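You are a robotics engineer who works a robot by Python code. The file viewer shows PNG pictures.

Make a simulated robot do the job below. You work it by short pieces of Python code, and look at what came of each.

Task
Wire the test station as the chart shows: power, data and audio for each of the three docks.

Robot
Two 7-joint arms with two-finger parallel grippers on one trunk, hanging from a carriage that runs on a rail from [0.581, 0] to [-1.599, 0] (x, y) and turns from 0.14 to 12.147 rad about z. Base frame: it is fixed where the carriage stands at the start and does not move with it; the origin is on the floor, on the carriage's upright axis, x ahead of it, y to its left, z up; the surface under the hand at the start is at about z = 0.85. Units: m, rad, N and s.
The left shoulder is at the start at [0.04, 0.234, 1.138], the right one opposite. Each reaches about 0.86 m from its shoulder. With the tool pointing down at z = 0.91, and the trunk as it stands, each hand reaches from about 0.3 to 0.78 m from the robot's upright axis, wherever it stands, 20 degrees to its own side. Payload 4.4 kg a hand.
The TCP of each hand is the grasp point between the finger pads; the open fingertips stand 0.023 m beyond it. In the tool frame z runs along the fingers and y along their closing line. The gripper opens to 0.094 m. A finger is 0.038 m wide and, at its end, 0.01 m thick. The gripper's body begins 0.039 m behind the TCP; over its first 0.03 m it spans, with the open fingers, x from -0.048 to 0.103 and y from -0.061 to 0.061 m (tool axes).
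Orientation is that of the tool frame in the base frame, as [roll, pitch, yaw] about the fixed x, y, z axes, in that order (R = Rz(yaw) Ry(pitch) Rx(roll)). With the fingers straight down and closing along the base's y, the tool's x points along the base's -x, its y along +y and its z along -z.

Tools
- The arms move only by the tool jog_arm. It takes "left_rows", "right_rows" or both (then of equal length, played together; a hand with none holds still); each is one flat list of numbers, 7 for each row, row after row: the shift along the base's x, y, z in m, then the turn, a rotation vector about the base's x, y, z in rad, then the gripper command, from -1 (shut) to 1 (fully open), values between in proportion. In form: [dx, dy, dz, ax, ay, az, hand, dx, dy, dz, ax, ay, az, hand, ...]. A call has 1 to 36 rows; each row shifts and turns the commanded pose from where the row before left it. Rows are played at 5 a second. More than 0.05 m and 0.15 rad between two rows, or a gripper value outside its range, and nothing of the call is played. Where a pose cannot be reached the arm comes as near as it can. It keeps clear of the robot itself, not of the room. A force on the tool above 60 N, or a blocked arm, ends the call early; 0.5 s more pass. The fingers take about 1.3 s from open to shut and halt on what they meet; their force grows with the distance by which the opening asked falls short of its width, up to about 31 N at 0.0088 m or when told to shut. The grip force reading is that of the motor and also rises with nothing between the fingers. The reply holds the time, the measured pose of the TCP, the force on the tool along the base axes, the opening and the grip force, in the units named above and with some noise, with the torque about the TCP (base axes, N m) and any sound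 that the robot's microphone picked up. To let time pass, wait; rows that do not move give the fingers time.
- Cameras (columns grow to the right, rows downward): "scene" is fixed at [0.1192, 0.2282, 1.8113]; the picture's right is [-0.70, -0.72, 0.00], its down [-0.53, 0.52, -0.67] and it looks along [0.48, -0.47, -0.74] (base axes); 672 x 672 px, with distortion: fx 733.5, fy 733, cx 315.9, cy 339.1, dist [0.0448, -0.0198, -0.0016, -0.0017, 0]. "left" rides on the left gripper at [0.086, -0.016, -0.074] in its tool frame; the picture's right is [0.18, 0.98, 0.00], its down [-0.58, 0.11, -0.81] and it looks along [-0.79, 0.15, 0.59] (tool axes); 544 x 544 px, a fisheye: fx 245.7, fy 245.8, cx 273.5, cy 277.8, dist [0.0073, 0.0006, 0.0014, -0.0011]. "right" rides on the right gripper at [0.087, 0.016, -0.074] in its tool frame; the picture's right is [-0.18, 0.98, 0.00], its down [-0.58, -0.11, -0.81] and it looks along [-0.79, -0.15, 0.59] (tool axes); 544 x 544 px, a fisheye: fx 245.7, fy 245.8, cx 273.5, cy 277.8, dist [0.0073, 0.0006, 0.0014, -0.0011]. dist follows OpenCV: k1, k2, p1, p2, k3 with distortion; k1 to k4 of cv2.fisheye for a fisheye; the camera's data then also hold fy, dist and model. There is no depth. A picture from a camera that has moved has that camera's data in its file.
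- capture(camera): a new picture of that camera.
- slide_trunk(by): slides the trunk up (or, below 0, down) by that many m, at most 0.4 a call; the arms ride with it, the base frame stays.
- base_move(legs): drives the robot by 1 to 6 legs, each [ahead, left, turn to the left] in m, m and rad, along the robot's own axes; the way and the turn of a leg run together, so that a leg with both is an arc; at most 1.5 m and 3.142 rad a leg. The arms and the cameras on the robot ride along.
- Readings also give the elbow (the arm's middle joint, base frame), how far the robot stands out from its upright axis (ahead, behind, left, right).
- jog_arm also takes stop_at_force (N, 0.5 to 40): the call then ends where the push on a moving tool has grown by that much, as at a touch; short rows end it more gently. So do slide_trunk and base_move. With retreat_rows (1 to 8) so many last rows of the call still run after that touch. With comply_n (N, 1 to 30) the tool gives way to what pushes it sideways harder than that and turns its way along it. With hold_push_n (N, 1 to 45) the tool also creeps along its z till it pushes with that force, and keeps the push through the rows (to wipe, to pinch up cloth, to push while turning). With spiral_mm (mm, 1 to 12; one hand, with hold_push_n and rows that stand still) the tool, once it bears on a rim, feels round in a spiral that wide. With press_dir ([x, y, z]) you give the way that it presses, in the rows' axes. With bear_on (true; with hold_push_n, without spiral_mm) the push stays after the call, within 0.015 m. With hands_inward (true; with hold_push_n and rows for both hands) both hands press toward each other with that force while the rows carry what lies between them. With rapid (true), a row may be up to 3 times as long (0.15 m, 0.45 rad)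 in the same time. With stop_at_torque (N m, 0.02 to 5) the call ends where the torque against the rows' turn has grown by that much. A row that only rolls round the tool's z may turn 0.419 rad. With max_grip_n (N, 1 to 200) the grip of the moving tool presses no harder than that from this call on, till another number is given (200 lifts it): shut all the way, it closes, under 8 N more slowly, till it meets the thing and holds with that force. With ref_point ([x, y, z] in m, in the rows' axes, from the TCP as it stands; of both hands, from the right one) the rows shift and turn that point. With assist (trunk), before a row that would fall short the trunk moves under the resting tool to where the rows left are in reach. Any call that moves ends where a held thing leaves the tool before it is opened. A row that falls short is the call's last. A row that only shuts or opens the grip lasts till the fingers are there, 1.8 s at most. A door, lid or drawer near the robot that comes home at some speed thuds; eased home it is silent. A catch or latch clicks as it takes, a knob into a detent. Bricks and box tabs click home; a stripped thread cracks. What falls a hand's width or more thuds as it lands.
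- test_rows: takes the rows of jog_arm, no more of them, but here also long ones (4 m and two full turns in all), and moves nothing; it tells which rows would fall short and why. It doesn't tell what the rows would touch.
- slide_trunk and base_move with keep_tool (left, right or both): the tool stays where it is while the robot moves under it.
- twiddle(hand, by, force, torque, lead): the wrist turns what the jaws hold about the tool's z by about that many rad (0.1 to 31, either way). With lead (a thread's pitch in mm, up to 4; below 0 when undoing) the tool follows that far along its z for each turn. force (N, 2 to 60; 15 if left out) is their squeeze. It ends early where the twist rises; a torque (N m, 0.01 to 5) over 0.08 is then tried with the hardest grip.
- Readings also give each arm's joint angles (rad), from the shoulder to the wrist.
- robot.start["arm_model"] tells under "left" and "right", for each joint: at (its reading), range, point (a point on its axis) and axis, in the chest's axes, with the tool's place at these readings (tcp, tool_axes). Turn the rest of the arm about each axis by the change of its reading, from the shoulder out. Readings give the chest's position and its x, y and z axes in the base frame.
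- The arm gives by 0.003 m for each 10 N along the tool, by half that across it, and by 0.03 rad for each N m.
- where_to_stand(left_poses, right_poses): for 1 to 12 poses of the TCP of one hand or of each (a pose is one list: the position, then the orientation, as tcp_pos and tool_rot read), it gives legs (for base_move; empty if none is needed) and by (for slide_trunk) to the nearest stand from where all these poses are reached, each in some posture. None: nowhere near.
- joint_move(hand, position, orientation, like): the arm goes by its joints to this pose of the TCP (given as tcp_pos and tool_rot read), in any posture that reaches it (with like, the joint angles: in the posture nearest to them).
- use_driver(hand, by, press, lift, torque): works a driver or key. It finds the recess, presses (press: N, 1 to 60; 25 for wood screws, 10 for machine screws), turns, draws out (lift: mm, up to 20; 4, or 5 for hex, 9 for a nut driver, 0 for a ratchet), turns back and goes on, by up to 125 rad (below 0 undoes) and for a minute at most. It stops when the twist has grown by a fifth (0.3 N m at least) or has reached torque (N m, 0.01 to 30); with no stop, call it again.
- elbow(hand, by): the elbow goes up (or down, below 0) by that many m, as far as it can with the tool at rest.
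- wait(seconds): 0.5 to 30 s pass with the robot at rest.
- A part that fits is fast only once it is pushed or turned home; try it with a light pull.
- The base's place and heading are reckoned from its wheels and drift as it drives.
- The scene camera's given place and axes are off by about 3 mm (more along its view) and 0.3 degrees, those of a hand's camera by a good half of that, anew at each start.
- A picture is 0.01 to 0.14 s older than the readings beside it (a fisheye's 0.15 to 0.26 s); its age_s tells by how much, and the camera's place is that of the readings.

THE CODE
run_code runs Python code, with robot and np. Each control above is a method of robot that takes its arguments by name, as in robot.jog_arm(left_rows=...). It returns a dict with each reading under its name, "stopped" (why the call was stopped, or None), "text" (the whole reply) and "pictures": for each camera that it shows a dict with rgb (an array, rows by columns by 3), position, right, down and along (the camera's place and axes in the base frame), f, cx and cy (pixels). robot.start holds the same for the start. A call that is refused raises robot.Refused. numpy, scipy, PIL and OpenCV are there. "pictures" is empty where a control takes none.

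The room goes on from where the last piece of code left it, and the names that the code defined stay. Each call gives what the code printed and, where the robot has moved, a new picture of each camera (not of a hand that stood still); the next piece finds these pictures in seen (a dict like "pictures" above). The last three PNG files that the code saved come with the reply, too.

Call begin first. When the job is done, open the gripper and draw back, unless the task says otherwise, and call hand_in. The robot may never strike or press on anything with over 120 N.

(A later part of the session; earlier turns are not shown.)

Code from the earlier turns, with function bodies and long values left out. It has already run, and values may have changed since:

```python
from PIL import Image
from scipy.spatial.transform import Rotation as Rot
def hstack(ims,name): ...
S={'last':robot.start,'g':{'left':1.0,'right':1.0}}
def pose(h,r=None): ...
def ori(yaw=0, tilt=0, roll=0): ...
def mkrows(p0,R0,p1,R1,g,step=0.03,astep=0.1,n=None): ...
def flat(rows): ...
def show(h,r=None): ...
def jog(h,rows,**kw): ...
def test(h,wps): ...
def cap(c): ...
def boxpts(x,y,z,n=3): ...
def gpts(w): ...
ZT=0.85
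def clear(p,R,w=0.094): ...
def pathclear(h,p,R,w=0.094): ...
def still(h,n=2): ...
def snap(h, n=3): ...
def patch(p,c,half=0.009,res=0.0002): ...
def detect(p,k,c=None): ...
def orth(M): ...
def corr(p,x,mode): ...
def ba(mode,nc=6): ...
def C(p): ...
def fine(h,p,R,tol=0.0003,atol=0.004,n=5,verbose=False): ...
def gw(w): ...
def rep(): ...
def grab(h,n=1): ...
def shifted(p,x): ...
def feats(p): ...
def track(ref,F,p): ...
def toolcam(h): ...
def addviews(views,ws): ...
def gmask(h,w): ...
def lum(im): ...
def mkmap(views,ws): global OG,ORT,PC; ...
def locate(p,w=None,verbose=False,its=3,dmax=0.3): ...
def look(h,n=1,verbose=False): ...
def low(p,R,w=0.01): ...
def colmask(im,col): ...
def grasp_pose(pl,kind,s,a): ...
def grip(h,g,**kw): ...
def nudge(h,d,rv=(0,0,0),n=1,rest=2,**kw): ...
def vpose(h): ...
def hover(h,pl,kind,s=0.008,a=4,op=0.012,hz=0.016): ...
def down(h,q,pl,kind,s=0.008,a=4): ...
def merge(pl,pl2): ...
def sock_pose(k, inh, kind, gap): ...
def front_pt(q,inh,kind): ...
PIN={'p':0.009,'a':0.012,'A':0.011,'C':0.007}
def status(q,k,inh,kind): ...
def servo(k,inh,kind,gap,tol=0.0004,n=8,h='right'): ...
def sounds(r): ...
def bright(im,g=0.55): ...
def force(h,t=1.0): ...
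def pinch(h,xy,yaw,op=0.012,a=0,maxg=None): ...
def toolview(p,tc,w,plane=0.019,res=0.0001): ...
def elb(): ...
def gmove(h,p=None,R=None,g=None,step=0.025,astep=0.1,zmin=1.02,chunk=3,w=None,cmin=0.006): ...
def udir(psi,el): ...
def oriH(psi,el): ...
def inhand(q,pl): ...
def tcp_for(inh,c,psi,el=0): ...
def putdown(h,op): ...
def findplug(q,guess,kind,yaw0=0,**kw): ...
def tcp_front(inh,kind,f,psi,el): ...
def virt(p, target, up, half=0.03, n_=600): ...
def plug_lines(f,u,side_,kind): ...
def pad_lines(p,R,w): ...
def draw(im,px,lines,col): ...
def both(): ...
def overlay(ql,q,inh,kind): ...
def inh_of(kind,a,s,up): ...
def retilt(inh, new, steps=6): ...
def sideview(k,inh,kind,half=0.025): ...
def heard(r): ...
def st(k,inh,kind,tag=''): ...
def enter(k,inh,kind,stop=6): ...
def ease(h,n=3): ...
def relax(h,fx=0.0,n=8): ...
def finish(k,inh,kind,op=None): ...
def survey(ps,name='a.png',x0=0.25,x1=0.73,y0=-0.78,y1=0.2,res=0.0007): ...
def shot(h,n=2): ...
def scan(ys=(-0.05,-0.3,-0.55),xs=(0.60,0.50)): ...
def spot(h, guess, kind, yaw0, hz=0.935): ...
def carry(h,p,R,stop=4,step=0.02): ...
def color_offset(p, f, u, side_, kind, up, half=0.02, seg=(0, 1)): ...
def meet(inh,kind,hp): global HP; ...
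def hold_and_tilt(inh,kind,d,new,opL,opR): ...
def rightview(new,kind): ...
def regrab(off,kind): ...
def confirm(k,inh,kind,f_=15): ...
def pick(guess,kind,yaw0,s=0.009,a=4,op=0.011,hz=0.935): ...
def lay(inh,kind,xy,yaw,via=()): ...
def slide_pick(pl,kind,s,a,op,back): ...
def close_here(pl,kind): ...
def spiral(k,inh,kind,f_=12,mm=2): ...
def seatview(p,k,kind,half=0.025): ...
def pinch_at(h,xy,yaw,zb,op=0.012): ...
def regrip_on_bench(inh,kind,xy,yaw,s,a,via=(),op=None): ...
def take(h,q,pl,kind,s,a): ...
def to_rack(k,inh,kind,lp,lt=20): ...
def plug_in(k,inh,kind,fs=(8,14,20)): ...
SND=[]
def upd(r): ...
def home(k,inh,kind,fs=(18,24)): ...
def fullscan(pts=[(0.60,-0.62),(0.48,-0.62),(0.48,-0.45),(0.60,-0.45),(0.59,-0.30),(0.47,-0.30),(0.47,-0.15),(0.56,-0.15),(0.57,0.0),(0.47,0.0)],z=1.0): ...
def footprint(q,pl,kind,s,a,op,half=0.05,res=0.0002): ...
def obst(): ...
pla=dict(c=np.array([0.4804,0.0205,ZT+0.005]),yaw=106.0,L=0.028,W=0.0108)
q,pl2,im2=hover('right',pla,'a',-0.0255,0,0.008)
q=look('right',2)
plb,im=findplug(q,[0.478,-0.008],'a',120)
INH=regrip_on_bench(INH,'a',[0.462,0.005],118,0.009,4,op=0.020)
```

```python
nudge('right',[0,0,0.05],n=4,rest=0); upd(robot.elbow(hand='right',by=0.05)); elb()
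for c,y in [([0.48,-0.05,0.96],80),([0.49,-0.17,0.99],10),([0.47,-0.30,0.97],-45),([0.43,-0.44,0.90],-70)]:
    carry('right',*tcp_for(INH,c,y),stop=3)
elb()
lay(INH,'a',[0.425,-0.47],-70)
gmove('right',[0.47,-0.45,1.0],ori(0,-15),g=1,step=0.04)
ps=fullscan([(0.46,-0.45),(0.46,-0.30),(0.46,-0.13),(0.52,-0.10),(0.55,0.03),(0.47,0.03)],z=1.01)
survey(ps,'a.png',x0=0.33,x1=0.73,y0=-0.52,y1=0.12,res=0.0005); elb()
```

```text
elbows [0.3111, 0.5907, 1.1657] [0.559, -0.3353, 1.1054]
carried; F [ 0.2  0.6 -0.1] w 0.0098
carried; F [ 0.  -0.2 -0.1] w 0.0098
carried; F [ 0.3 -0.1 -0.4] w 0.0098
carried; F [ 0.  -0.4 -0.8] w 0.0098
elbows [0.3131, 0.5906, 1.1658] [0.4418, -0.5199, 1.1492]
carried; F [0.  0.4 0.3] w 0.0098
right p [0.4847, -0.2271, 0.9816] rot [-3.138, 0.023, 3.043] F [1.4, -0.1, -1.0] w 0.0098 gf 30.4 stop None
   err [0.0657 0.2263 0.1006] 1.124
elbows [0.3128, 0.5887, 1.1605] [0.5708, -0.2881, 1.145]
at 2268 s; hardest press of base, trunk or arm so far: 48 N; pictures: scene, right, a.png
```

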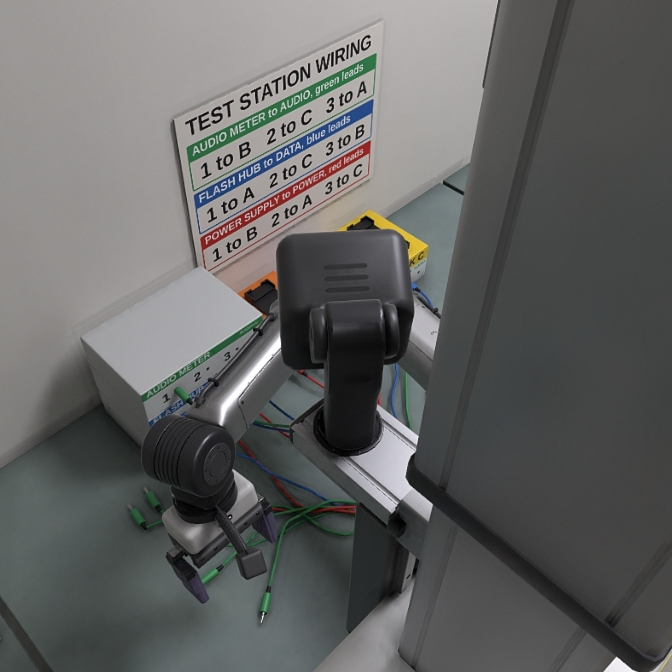

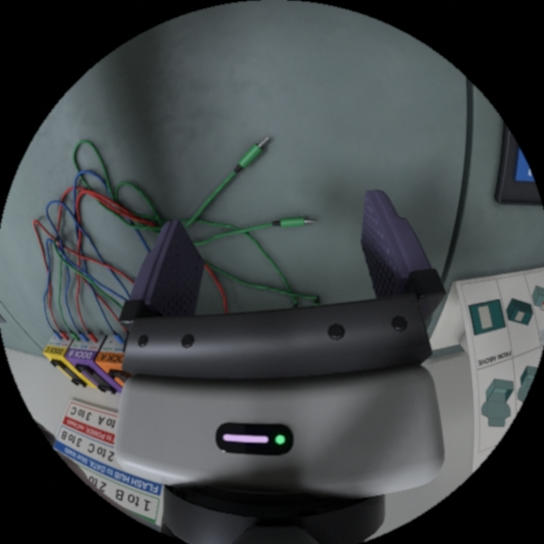

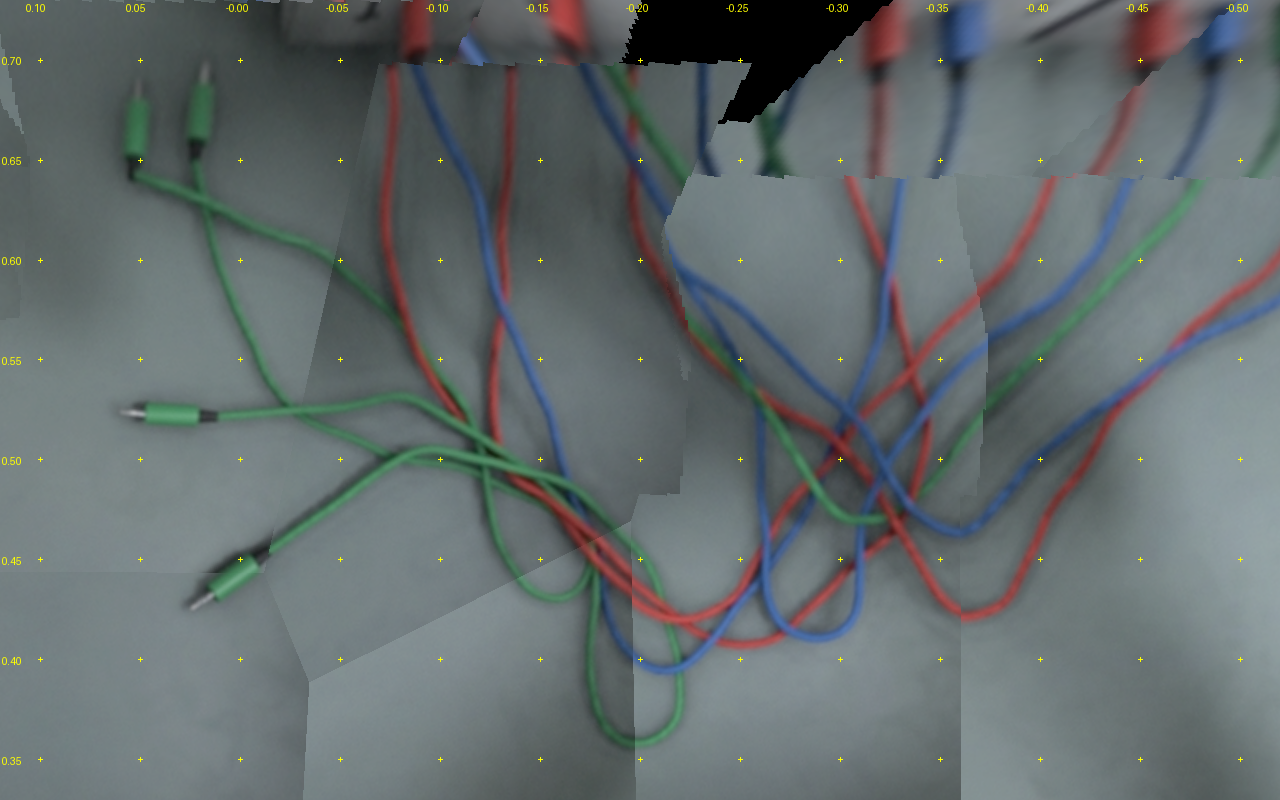

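```python
print(SND[-4:]); show('right'); print(S['last']['right_joint angles'])
print([ (j.get('range')) for j in robot.start['arm_model']['right']['joints']] if 'joints' in robot.start['arm_model']['right'] else robot.start['arm_model']['right'])
wps=[tcp_for(INH,c,y) for c,y in [([0.462,0.005,0.905],118),([0.48,-0.05,0.96],80),([0.49,-0.17,0.99],10),([0.47,-0.30,0.97],-45),([0.43,-0.44,0.90],-70)]]
print(test('right',wps))
```

```text
[(1823.2, 'heard: snap'), (1934.0, 'heard: snap'), (2031.3, 'heard: snap'), (2131.6, 'heard: snap')]
right p [0.4674, 0.0309, 1.0094] rot [3.139, -0.26, -3.137] F [0.7, -0.6, 0.2] w 0.0942 gf 0.1 stop None
[1.581, 0.234, -1.506, 2.086, 1.862, -1.55, 1.855]
{'at': [2.08497, 0.98419, -1.55561, 1.56207, -1.26973, 2.00992, -2.49408], 'range': [[-1.15192, 2.96706], [-0.40143, 2.56563], [-2.56563, 2.56563], [0.03491, 2.51327], [-2.86234, 2.86234], [-2.00713, 2.00713], [-3.00197, 3.00197]], 'point': [[0.04, -0.1614, 0.0], [0.04, -0.2343, 0.0], [0.0941, -0.3279, 0.0306], [0.2429, -0.5289, 0.1152], [0.333, -0.4983, 0.1679], [0.4927, -0.3774, 0.262], [0.4927, -0.3774, 0.207]], 'axis': [[0.0, -1.0, 0.0], [0.4918, 0.0, -0.8707], [0.4819, -0.8328, 0.2722], [-0.5028, -0.0084, 0.8644], [0.7218, 0.5461, 0.4252], [-0.6033, 0.7975, -0.0001], [0.0001, -0.0001, -1.0]], 'slides': [False, False, False, False, False, False, False], 'tcp': [0.4928, -0.3774, 0.1], 'tool_axes': [[-1.0, -0.0002, -0.0001], [-0.0002, 1.0, -0.0001], [0.0001, -0.0001, -1.0]]}
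right hand would fall short: row 15, 16, 17, 18, 19, 20, 21 (row 15: joint 4 at its end (1 is at the shoulder); short by 0.023 m and 0.244 rad; another posture of the arm reaches the last pose; with assist the robot looks for a place from which the rows are in reach)
at 2268 s; hardest press of base, trunk or arm so far: 48 N; pictures: scene
```

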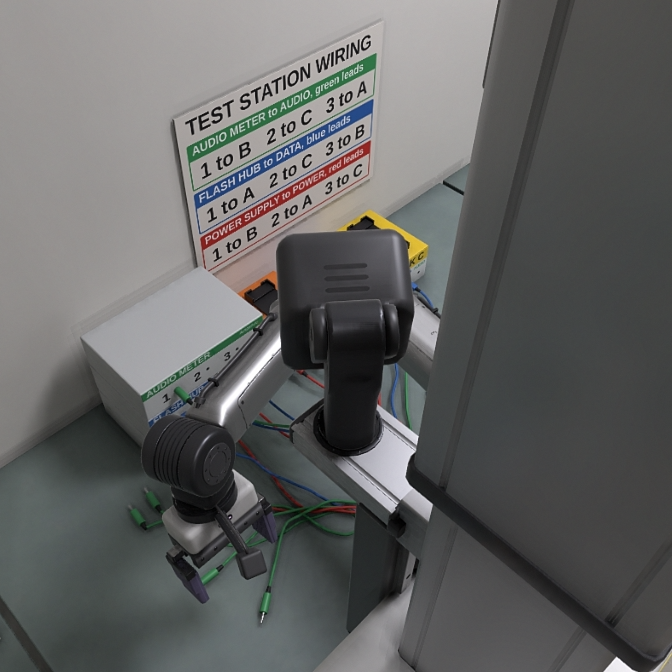

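```python
def carry(h,p,R,stop=4,step=0.02):
    c=pathclear(h,p,R,0.02); assert c[0]>0.004,c
    t=test(h,[(p,R)]); assert 'every row' in t,t
    p0,R0=pose(h); rows=mkrows(p0,R0,p,R,S['g'][h],step,0.06)
    for i in range(0,len(rows),6):
        r=jog(h,rows[i:i+6],stop_at_force=stop); assert not r['stopped'],r['stopped']
        if r[h+'_elbow'][2]<1.02: r=upd(robot.elbow(hand=h,by=0.07)); print('elbow raised',r[h+'_elbow'])
    F=force(h,0.6)[0]; p1,R1=pose(h); print('carried; F',F,'w',S['last'][h+'_width'])
    assert np.linalg.norm(p1-p)<0.008 and Rot.from_matrix(R1@R.T).magnitude()<0.04,('short',p1-p)
def putdown(h,op):
    r=jog(h,[[0,0,-0.001,0,0,0,-1]]*14,stop_at_force=2.0); assert low(*pose(h))<ZT+0.004,'not on the bench'
    grip(h,gw(op)); nudge(h,[0,0,0.003])
gmove('right',[0.52,0.06,1.0],ori(88,0),g=gw(0.06),step=0.04)
INH=pick([0.523,0.033],'a',88,s=0.009,a=4); elb()
nudge('right',[0,0,0.06],n=4,rest=0)
for c,y in [([0.54,-0.02,1.0],50),([0.58,-0.125,1.035],5)]:
    carry('right',*tcp_for(INH,c,y),stop=3)
p,R=sock_pose('a2',INH,'a',0.032); carry('right',p+[0,0,0.012],R,stop=3); carry('right',p,R,stop=3); elb()
```

```text
locate: too few 0
{'c': array([0.5227, 0.033 , 0.855 ]), 'yaw': 87.1, 'L': 0.0283, 'W': 0.0105} n 0
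clear at grasp [(0.0, 'finger', 'table'), (0.0593, 'body', 'table'), (0.069, 'box', 'table')]
locate: too few 1
{'c': array([0.5229, 0.034 , 0.855 ]), 'yaw': 85.2, 'L': 0.0302, 'W': 0.0115} 0
STOPPED stopped in row 7 (right hand): the force on the tool changed by as much as was asked; the commanded pose now lies on the row's line, as far along as the tool got
locate: too few 0
down: tcp err mm [-1.1  1.3  1.4] n 0 F [0.2, 0.1, 0.1]
locate: too few 0
right p [0.5209, 0.0178, 0.8757] rot [-3.138, 0.068, -1.628] F [-1.0, 0.1, 0.3] w 0.0094 gf 30.8 stop None
in hand c mm [-14.    0.   20.1] tilt 3.9 lowest 0.8514
elbows [0.3111, 0.5902, 1.1647] [0.5534, -0.3176, 1.0586]
carried; F [-0.3 -0.4 -0.5] w 0.0094
carried; F [ 1.   0.  -0.7] w 0.0094
carried; F [ 0.5 -1.  -0.8] w 0.0094
carried; F [ 0.6  0.6 -0.7] w 0.0094
elbows [0.3152, 0.5887, 1.1692] [0.5194, -0.4344, 1.1421]
at 2302 s; hardest press of base, trunk or arm so far: 48 N; pictures: scene, right, b.png
```

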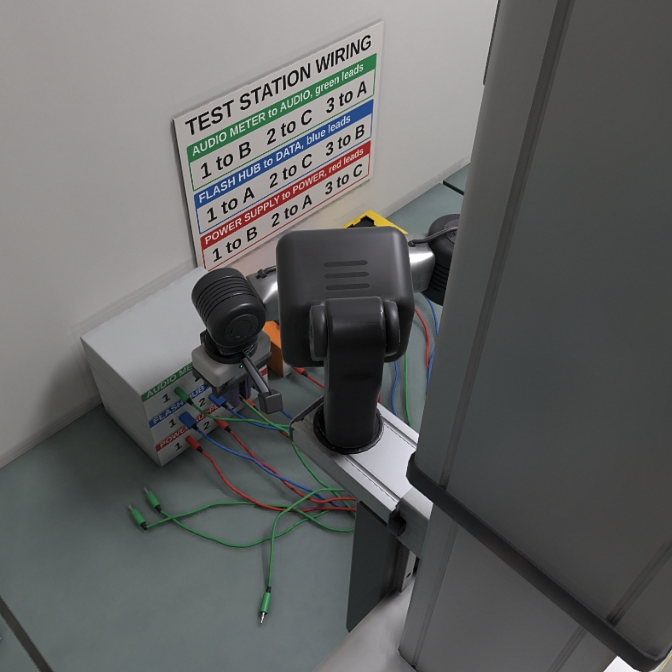

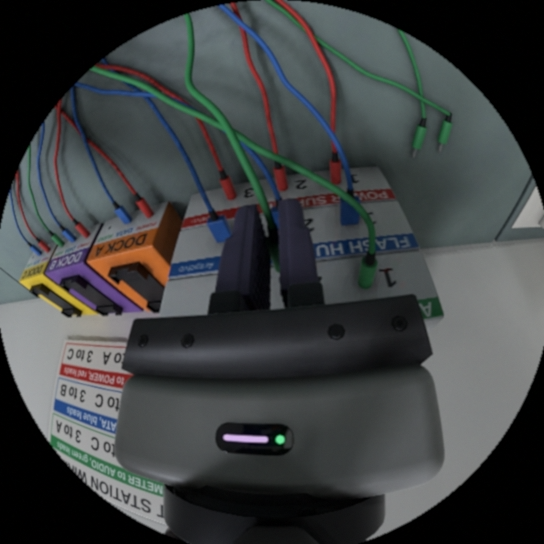

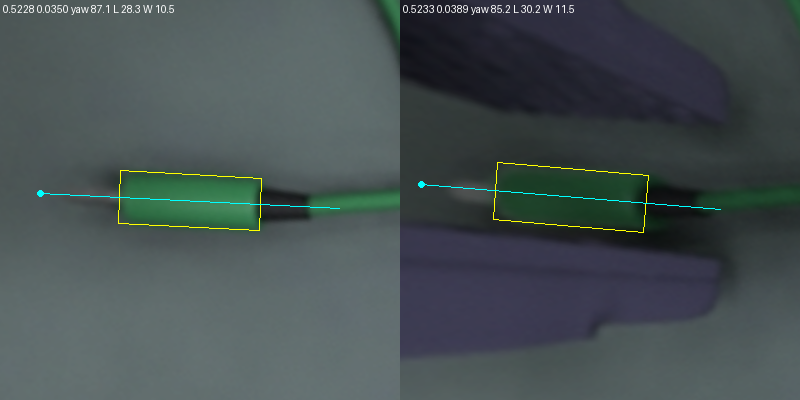

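```python
gmove('left',[0.60,0.16,1.09],ori(-70,22),step=0.04); gmove('left',[0.622,0.02,1.06],ori(-78,25)); elb()
servo('a2',INH,'a',PIN['a']+0.007,tol=0.001,n=3); print(force('right'))
hstack(sideview('a2',INH,'a'),'a.png')
```

```text
elbows [0.5374, 0.3923, 1.1227] [0.5181, -0.4323, 1.1375]
  servo gap/dy/dz mm [31.96 -0.01 -0.36] rot mrad [ 0. -0. -0.] n 34
  servo gap/dy/dz mm [21.47  1.17 -0.66] rot mrad [-0. -0. -1.] n 34
  servo gap/dy/dz mm [20.5   0.16  0.52] rot mrad [ 1. -1. -0.] n 38
(array([-0.9, -0.7,  0. ]), array([ 0.01, -0.01,  0.01]))
locate n 21 med px 0.11 tcp shift mm [-0.5  1.   0.5] rot mrad [-5.7 -2.3  7.3]
locate n 36 med px 0.09 tcp shift mm [-0.7  2.   0.3] rot mrad [-2.4  0.  -0.6]
status mm [20.5  0.2  0.5]
at 2312 s; hardest press of base, trunk or arm so far: 48 N; pictures: scene, right, left, a.png
```

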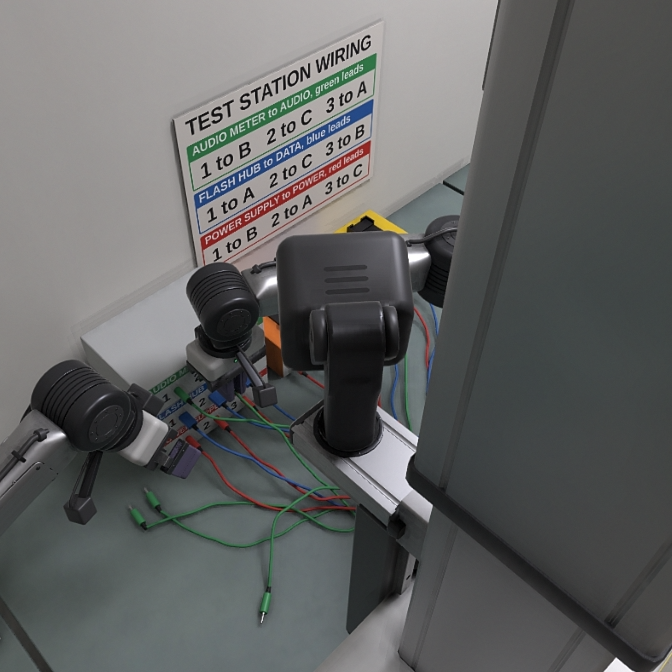

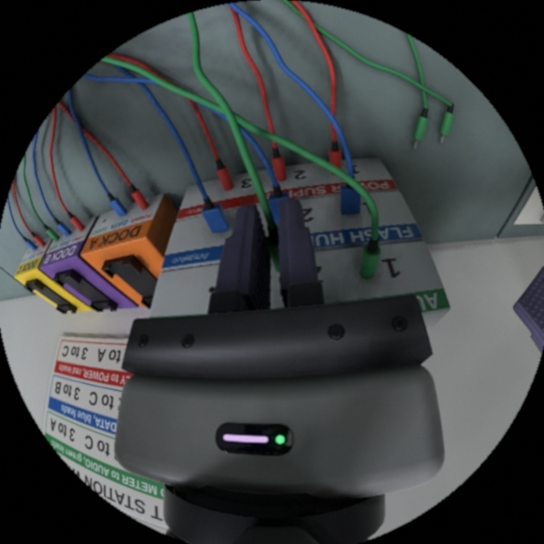

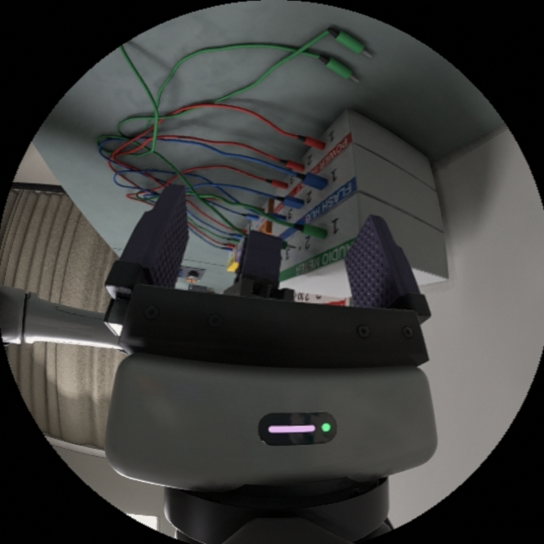

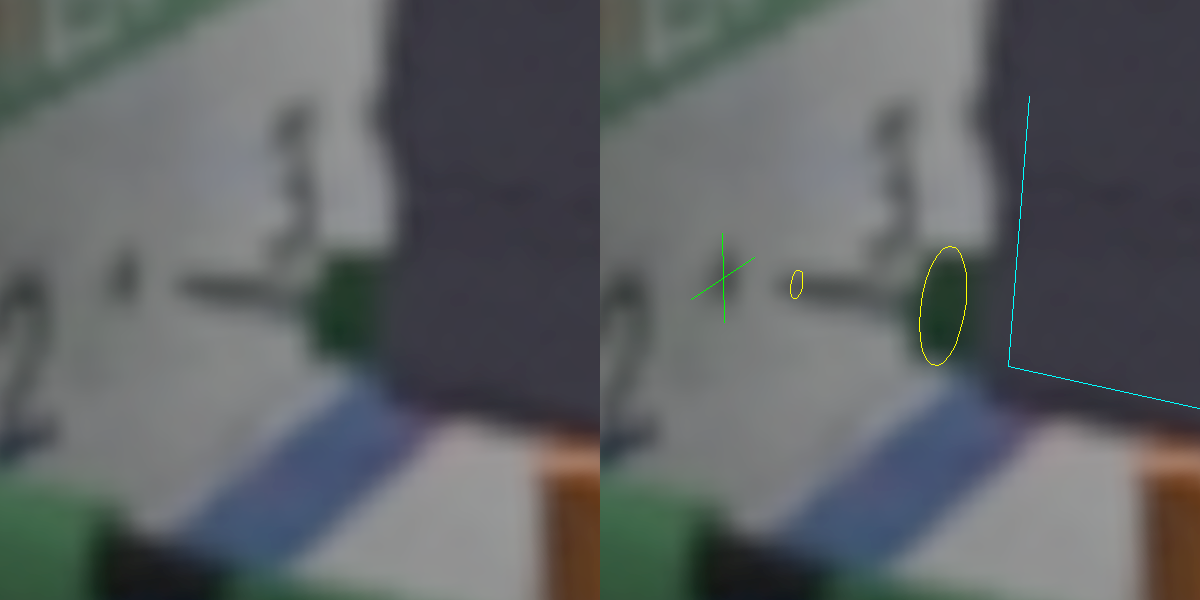

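```python
INH['c']=INH['c']+0.001*INH['u']
ok=plug_in('a2',INH,'a'); print(ok)
hstack(sideview('a2',INH,'a'),'a.png')
if ok: finish('a2',INH,'a')
```

```text
servo gap/dy/dz mm [19.47  0.18  0.46] rot mrad [ 0. -1. -0.] n 37
  servo gap/dy/dz mm [15.31  0.3   0.31] rot mrad [ 0. -1. -0.] n 38
STOPPED stopped in row 10 (right hand): the force on the tool changed by as much as was asked; the commanded pose now lies on the row's line, as far along as the tool got
[]
entered gap/dy/dz [8.  0.1 0.1] F [0.7, 1.8, -1.1] n 40
pressed 8 gap/dy/dz [5.6 0.1 0.1] F [-6.9, -0.5, 1.1] n 45
   [ 2328.2 heard: snap ]
pressed 14 gap/dy/dz [0.3 0.1 0. ] F [-13.4, 0.7, 3.0] n 42
 gap/dy/dz [0.3 0.1 0. ] F [-12.4, 0.6, 2.6] n 42
[]
confirm gap/dy/dz [ 0.3  0.1 -0.2] F [-17.9, 0.0, 3.7] n 43
True
locate n 20 med px 0.09 tcp shift mm [-0.3 -0.2 -0.9] rot mrad [-1.2  0.3  9.2]
locate n 43 med px 0.12 tcp shift mm [ 0.3  1.2 -1. ] rot mrad [-1.1 -3.  -1.1]
status mm [ 0.3  0.1 -0.2]
unloaded gap/dy/dz [ 0.2  0.1 -0.2] F [0.2, -0.1, 0.1] n 42
pulled gap/dy/dz [ 0.3  0.1 -0.2] F [2.9, 0.3, -0.3] n 42
[]
['pA', 'p2', 'pB', 'p1', 'p3', 'pC', 'dA', 'd1', 'd3', 'dB', 'd2', 'dC', 'aB', 'a1', 'a2']
at 2350 s; hardest press of base, trunk or arm so far: 48 N; pictures: scene, right, a.png
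```

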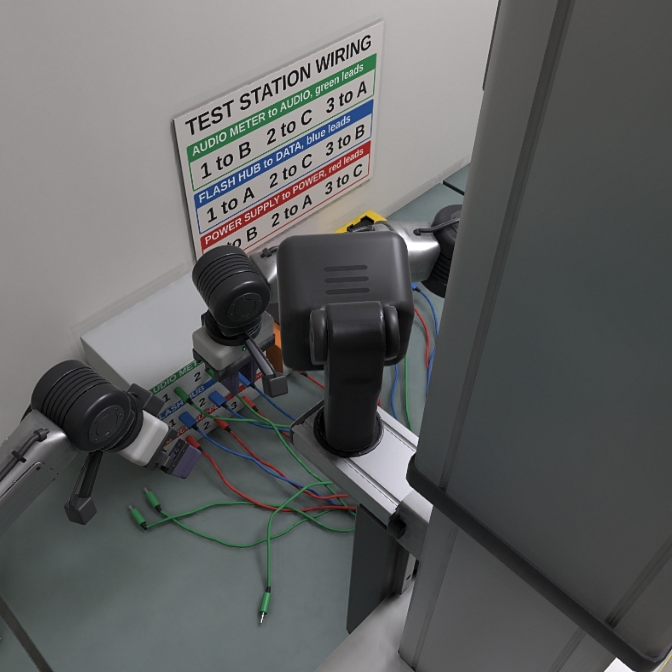

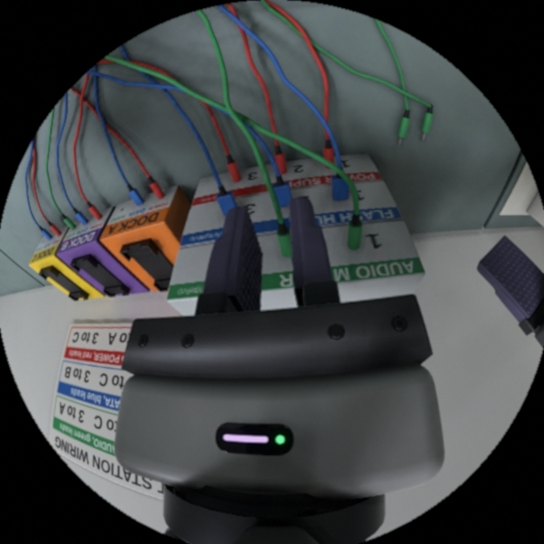

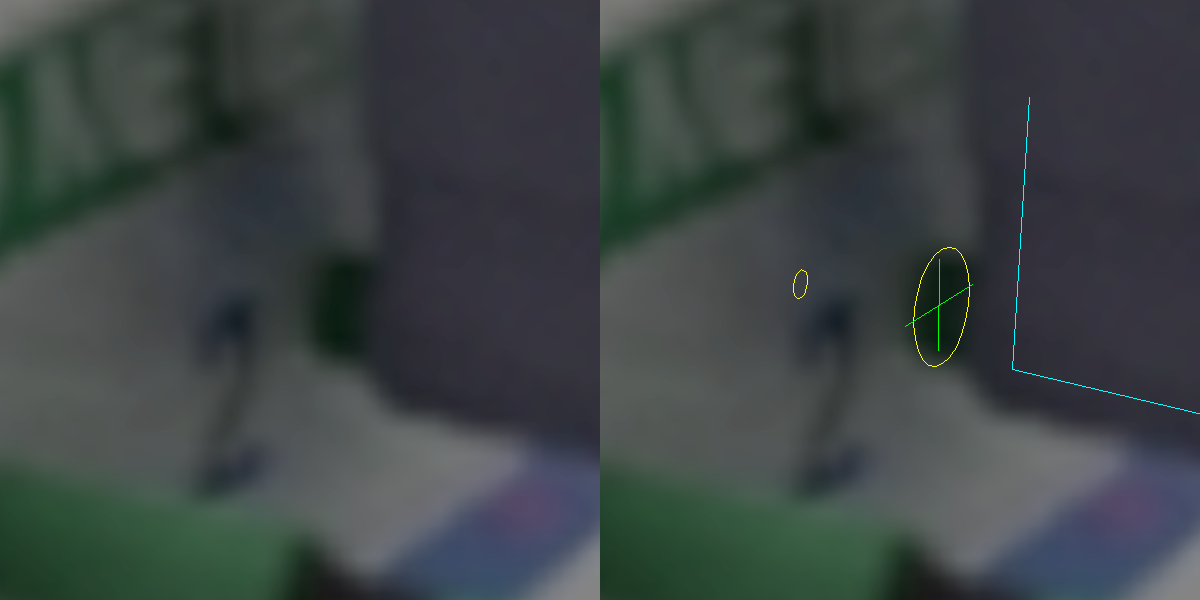

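```python
gmove('left',[0.58,0.18,1.09],ori(-55,18),step=0.04); gmove('left',[0.52,0.33,1.12],ori(-40,10),g=1,step=0.04)
gmove('right',[0.54,-0.13,1.06],ori(0,-8),g=1,step=0.04)
ps=fullscan([(0.47,-0.17),(0.47,-0.05),(0.55,0.03),(0.47,0.03)],z=1.0)
survey(ps,'a.png',x0=0.36,x1=0.70,y0=-0.32,y1=0.10,res=0.00036); elb()
Image.fromarray(ps[0]['rgb']).crop((60,20,480,260)).resize((1260,720),Image.BICUBIC).save('b.png')
```

```text
elbows [0.3177, 0.5892, 1.1567] [0.5694, -0.2895, 1.115]
at 2362 s; hardest press of base, trunk or arm so far: 48 N; pictures: scene, right, left, a.png, b.png
```

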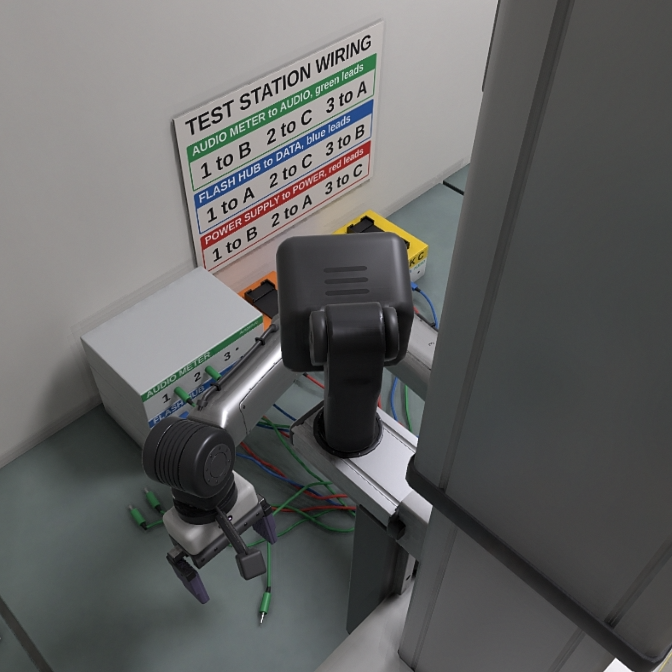

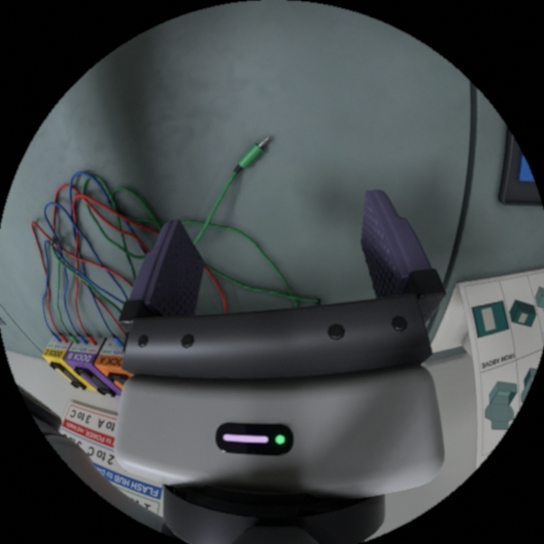

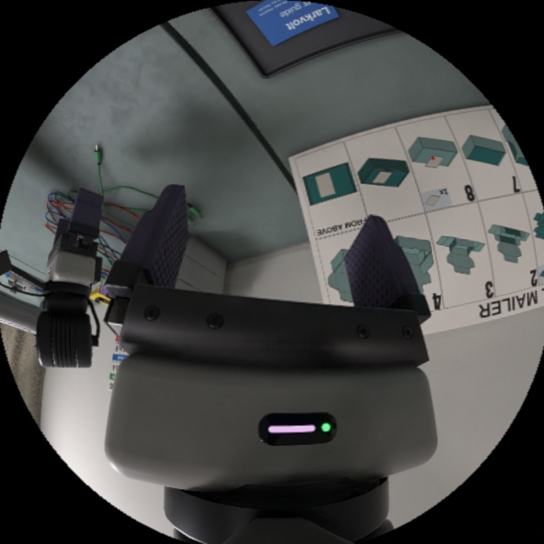

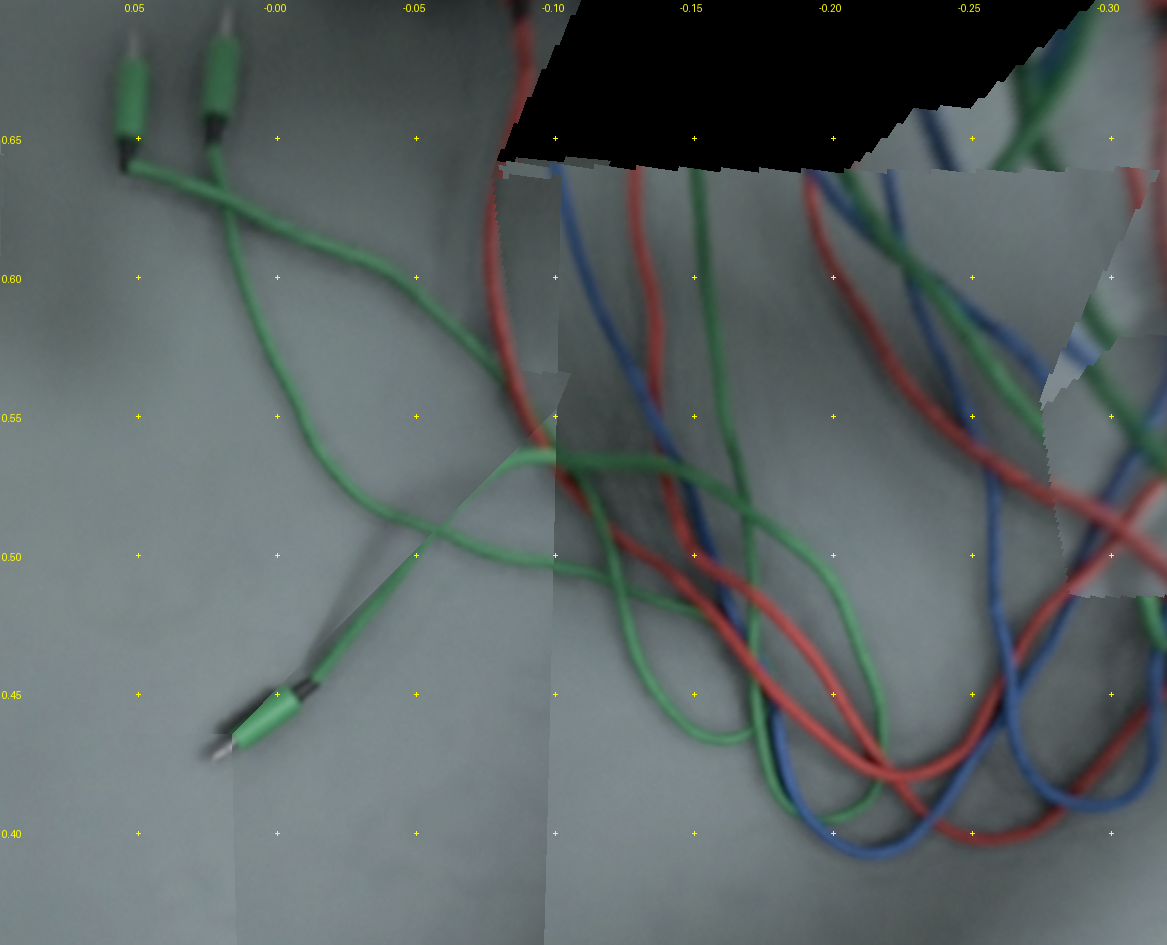

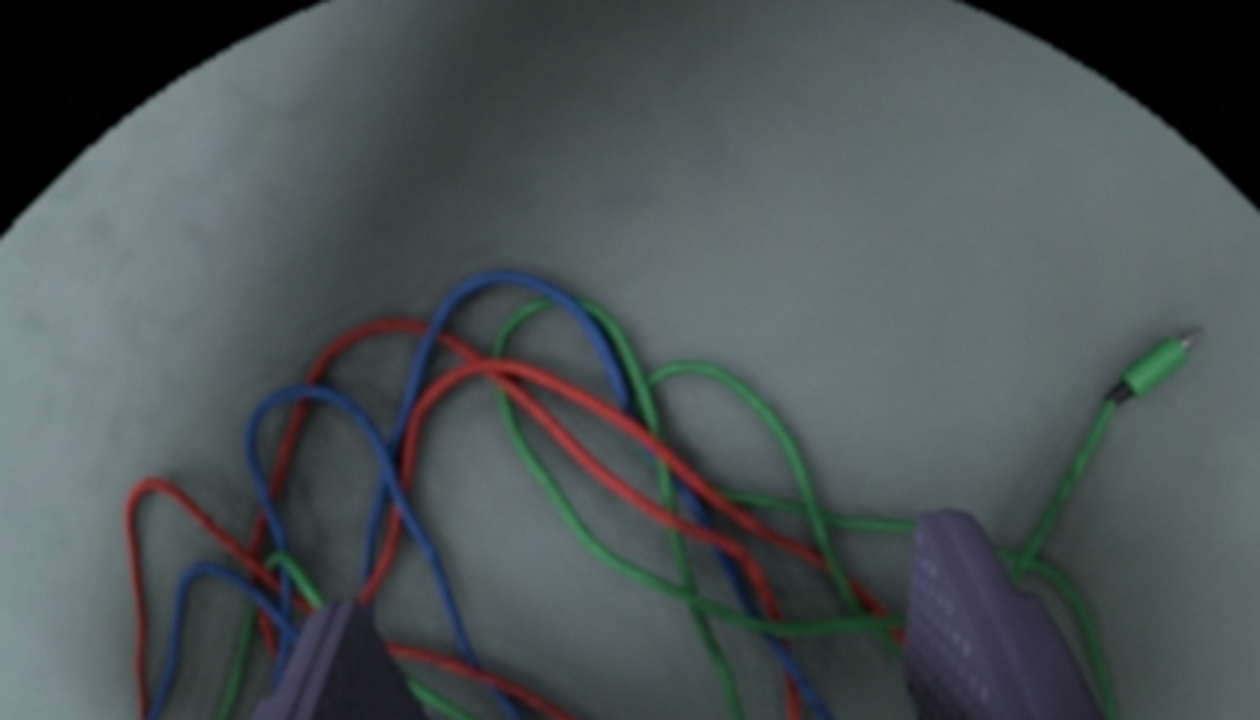

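```python
gmove('right',[0.45,0.03,0.99],ori(60,0),g=gw(0.06),step=0.04); gmove('right',[0.44,0.03,0.96],ori(125,0),g=gw(0.06),step=0.04)
INH=pick([0.441,0.003],'a',128,s=0.009,a=4); elb()
nudge('right',[0.01,0,0.05],n=4,rest=0); upd(robot.elbow(hand='right',by=0.04))
for c,y in [([0.49,-0.05,0.96],80),([0.545,-0.17,0.99],10),([0.55,-0.30,0.975],-35),([0.55,-0.46,0.94],-55)]:
    carry('right',*tcp_for(INH,c,y),stop=3)
elb()
```

```text
locate: too few 0
{'c': array([0.444 , 0.0024, 0.855 ]), 'yaw': 125.8, 'L': 0.0282, 'W': 0.0109} n 0
clear at grasp [(0.0, 'finger', 'table'), (0.0593, 'body', 'table'), (0.069, 'box', 'table')]
locate: too few 0
{'c': array([0.4435, 0.0026, 0.855 ]), 'yaw': 125.8, 'L': 0.0278, 'W': 0.0106} 0
STOPPED stopped in row 8 (right hand): the force on the tool changed by as much as was asked; the commanded pose now lies on the row's line, as far along as the tool got
locate: too few 0
down: tcp err mm [ 0.5 -0.8  0.3] n 0 F [0.0, -0.5, -0.1]
locate: too few 0
right p [0.4539, -0.012, 0.8746] rot [-3.141, 0.074, -0.943] F [-0.3, 0.1, 0.6] w 0.0096 gf 30.9 stop None
in hand c mm [-16.    0.   20.4] tilt 4.2 lowest 0.8503
elbows [0.3177, 0.5892, 1.1567] [0.5463, -0.3379, 1.0452]
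carried; F [ 0.2  0.4 -0.5] w 0.0097
carried; F [ 0.  -0.9  0.3] w 0.0097
carried; F [-1.  -0.3  0.5] w 0.0097
carried; F [ 0.   0.2 -1.2] w 0.0097
elbows [0.3205, 0.5908, 1.1572] [0.2524, -0.6078, 1.134]
at 2408 s; hardest press of base, trunk or arm so far: 48 N; pictures: scene, right, b.png
```

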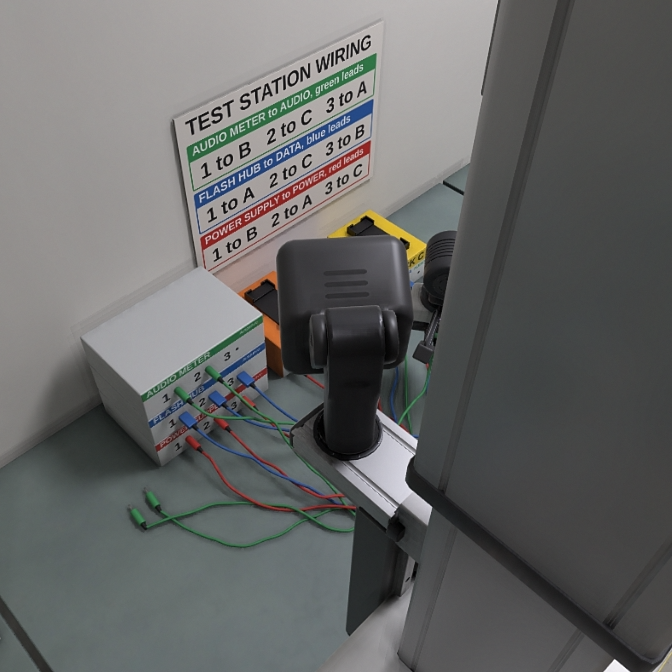

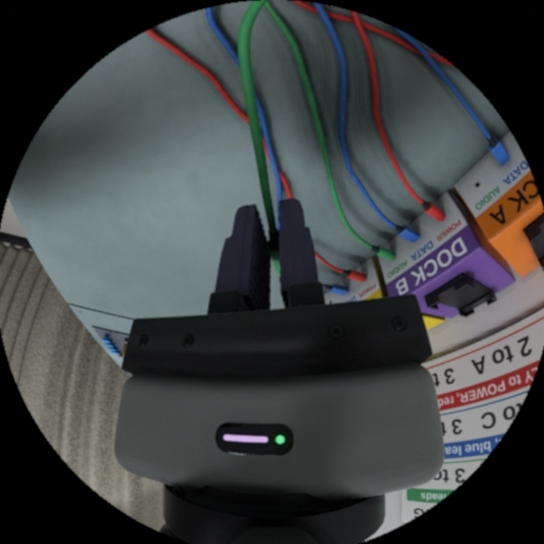

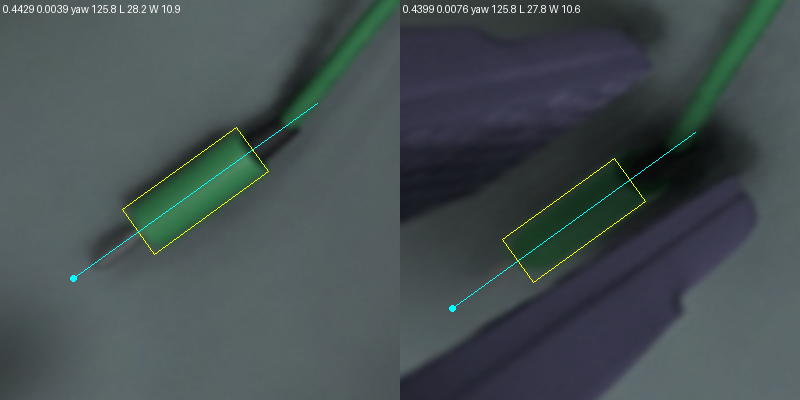

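```python
gmove('left',[0.54,0.12,1.10],ori(-70,15),step=0.04); gmove('left',[0.54,-0.08,1.07],ori(-85,28),step=0.04); elb()
ims=[]
for c,y in [([0.585,-0.53,0.915],-55),([0.615,-0.58,0.90],-45)]:
    carry('right',*tcp_for(INH,c,y),stop=3); print(force('right',1.5)[0]); ims.append(bright(np.rot90(shot('left',1)['rgb'],2),0.8))
hstack(ims,'a.png')
```

```text
elbows [0.5654, 0.309, 1.1177] [0.2532, -0.606, 1.1371]
carried; F [0.1 0.  0.9] w 0.0097
[-0.8  0.7 -0.4]
carried; F [-0.4 -0.3 -0.3] w 0.0096
[ 0.1  0.6 -0.8]
at 2424 s; hardest press of base, trunk or arm so far: 48 N; pictures: scene, right, left, a.png
```

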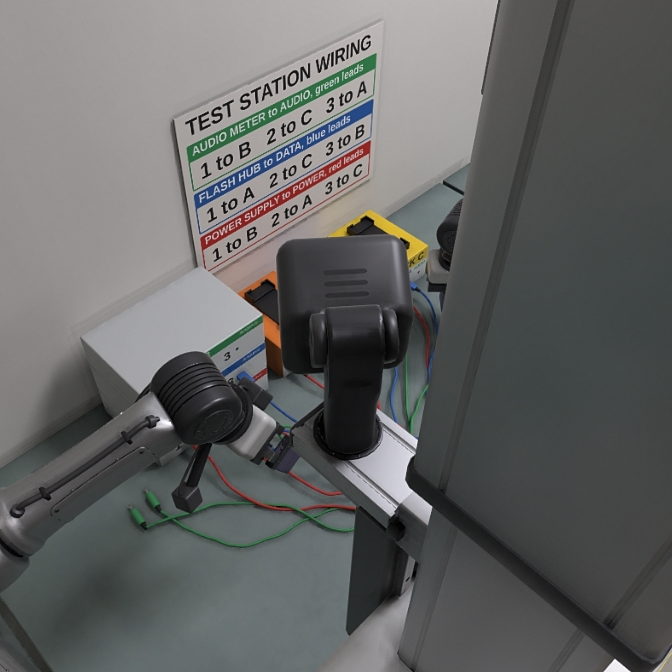

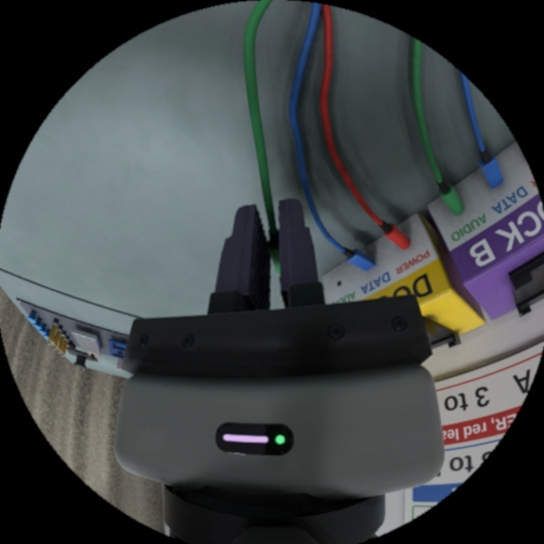

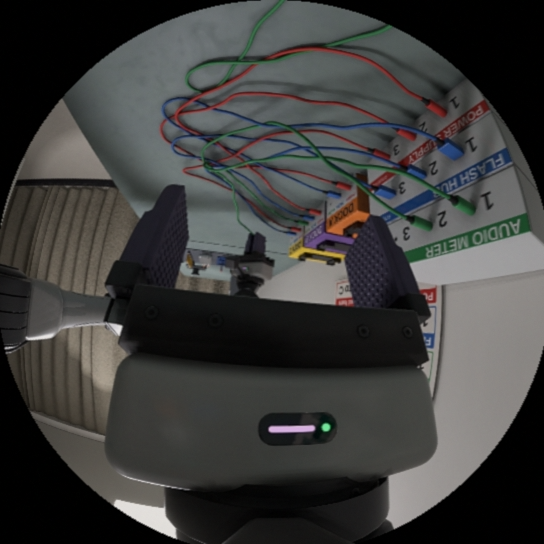

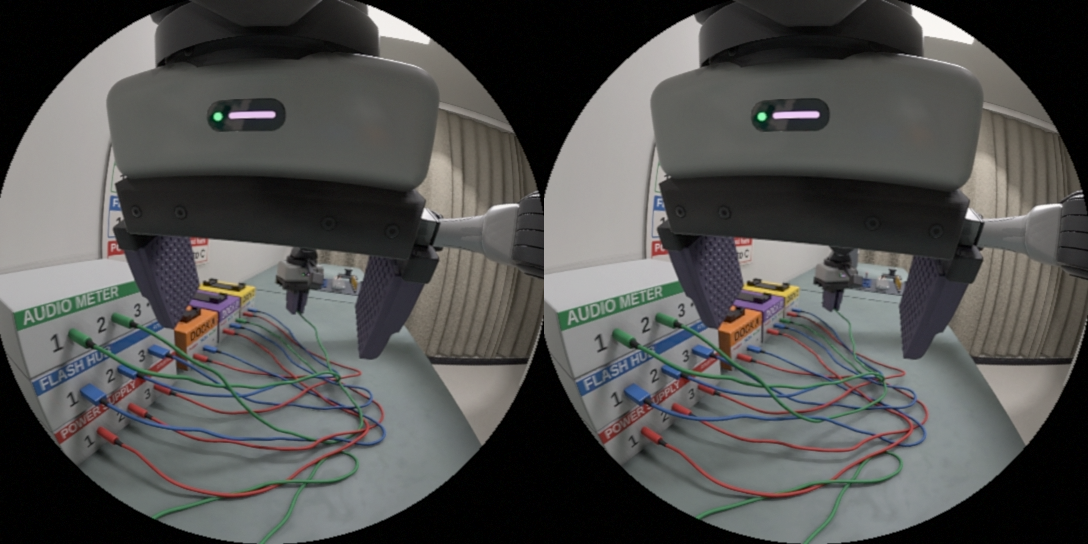

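```python
p,R=sock_pose('aC',INH,'a',0.032)
carry('right',p+[-0.012,0,0.012],R,stop=3); carry('right',p+[0,0,0.003],R,stop=3); print(force('right',1.5)[0])
ok=plug_in('aC',INH,'a'); print(ok)
if ok: finish('aC',INH,'a')
bright(np.rot90(shot('left',2)['rgb'],2),0.8).resize((1088,1088),Image.BICUBIC).crop((0,500,1088,1088)).save('a.png')
```

```text
carried; F [-0.2  0.3 -0.4] w 0.0097
carried; F [-0.7  0.8  0.6] w 0.0097
[ 0.1  0.4 -1. ]
  servo gap/dy/dz mm [30.72  2.28  3.55] rot mrad [-1.  4. -6.] n 37
  servo gap/dy/dz mm [16.02 -1.19 -1.03] rot mrad [-1.  4. -5.] n 30
  servo gap/dy/dz mm [16.05  0.33  0.27] rot mrad [-1.  5. -5.] n 32
STOPPED stopped in row 5 (right hand): the force on the tool changed by as much as was asked; the commanded pose now lies on the row's line, as far along as the tool got
[]
entered gap/dy/dz [14.8  0.   0.2] F [-3.7, 1.8, 1.8] n 32
pressed 8 gap/dy/dz [8.1 0.2 1.6] F [-6.6, 4.0, 3.0] n 34
   [ 2449.5 heard: snap ]
pressed 14 gap/dy/dz [2.5 0.2 0.7] F [-14.6, 3.2, 3.1] n 31
 gap/dy/dz [2.5 0.2 0.6] F [-15.5, 2.8, 2.4] n 31
[]
confirm gap/dy/dz [2.3 0.2 0.1] F [-17.7, 4.4, 2.9] n 31
True
unloaded gap/dy/dz [2.4 0.3 0.4] F [-2.3, 0.9, 0.2] n 31
pulled gap/dy/dz [2.4 0.3 0.4] F [3.0, -0.2, -0.7] n 31
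[]
['pA', 'p2', 'pB', 'p1', 'p3', 'pC', 'dA', 'd1', 'd3', 'dB', 'd2', 'dC', 'aB', 'a1', 'a2', 'aC']
at 2474 s; hardest press of base, trunk or arm so far: 48 N; pictures: scene, right, a.png
```

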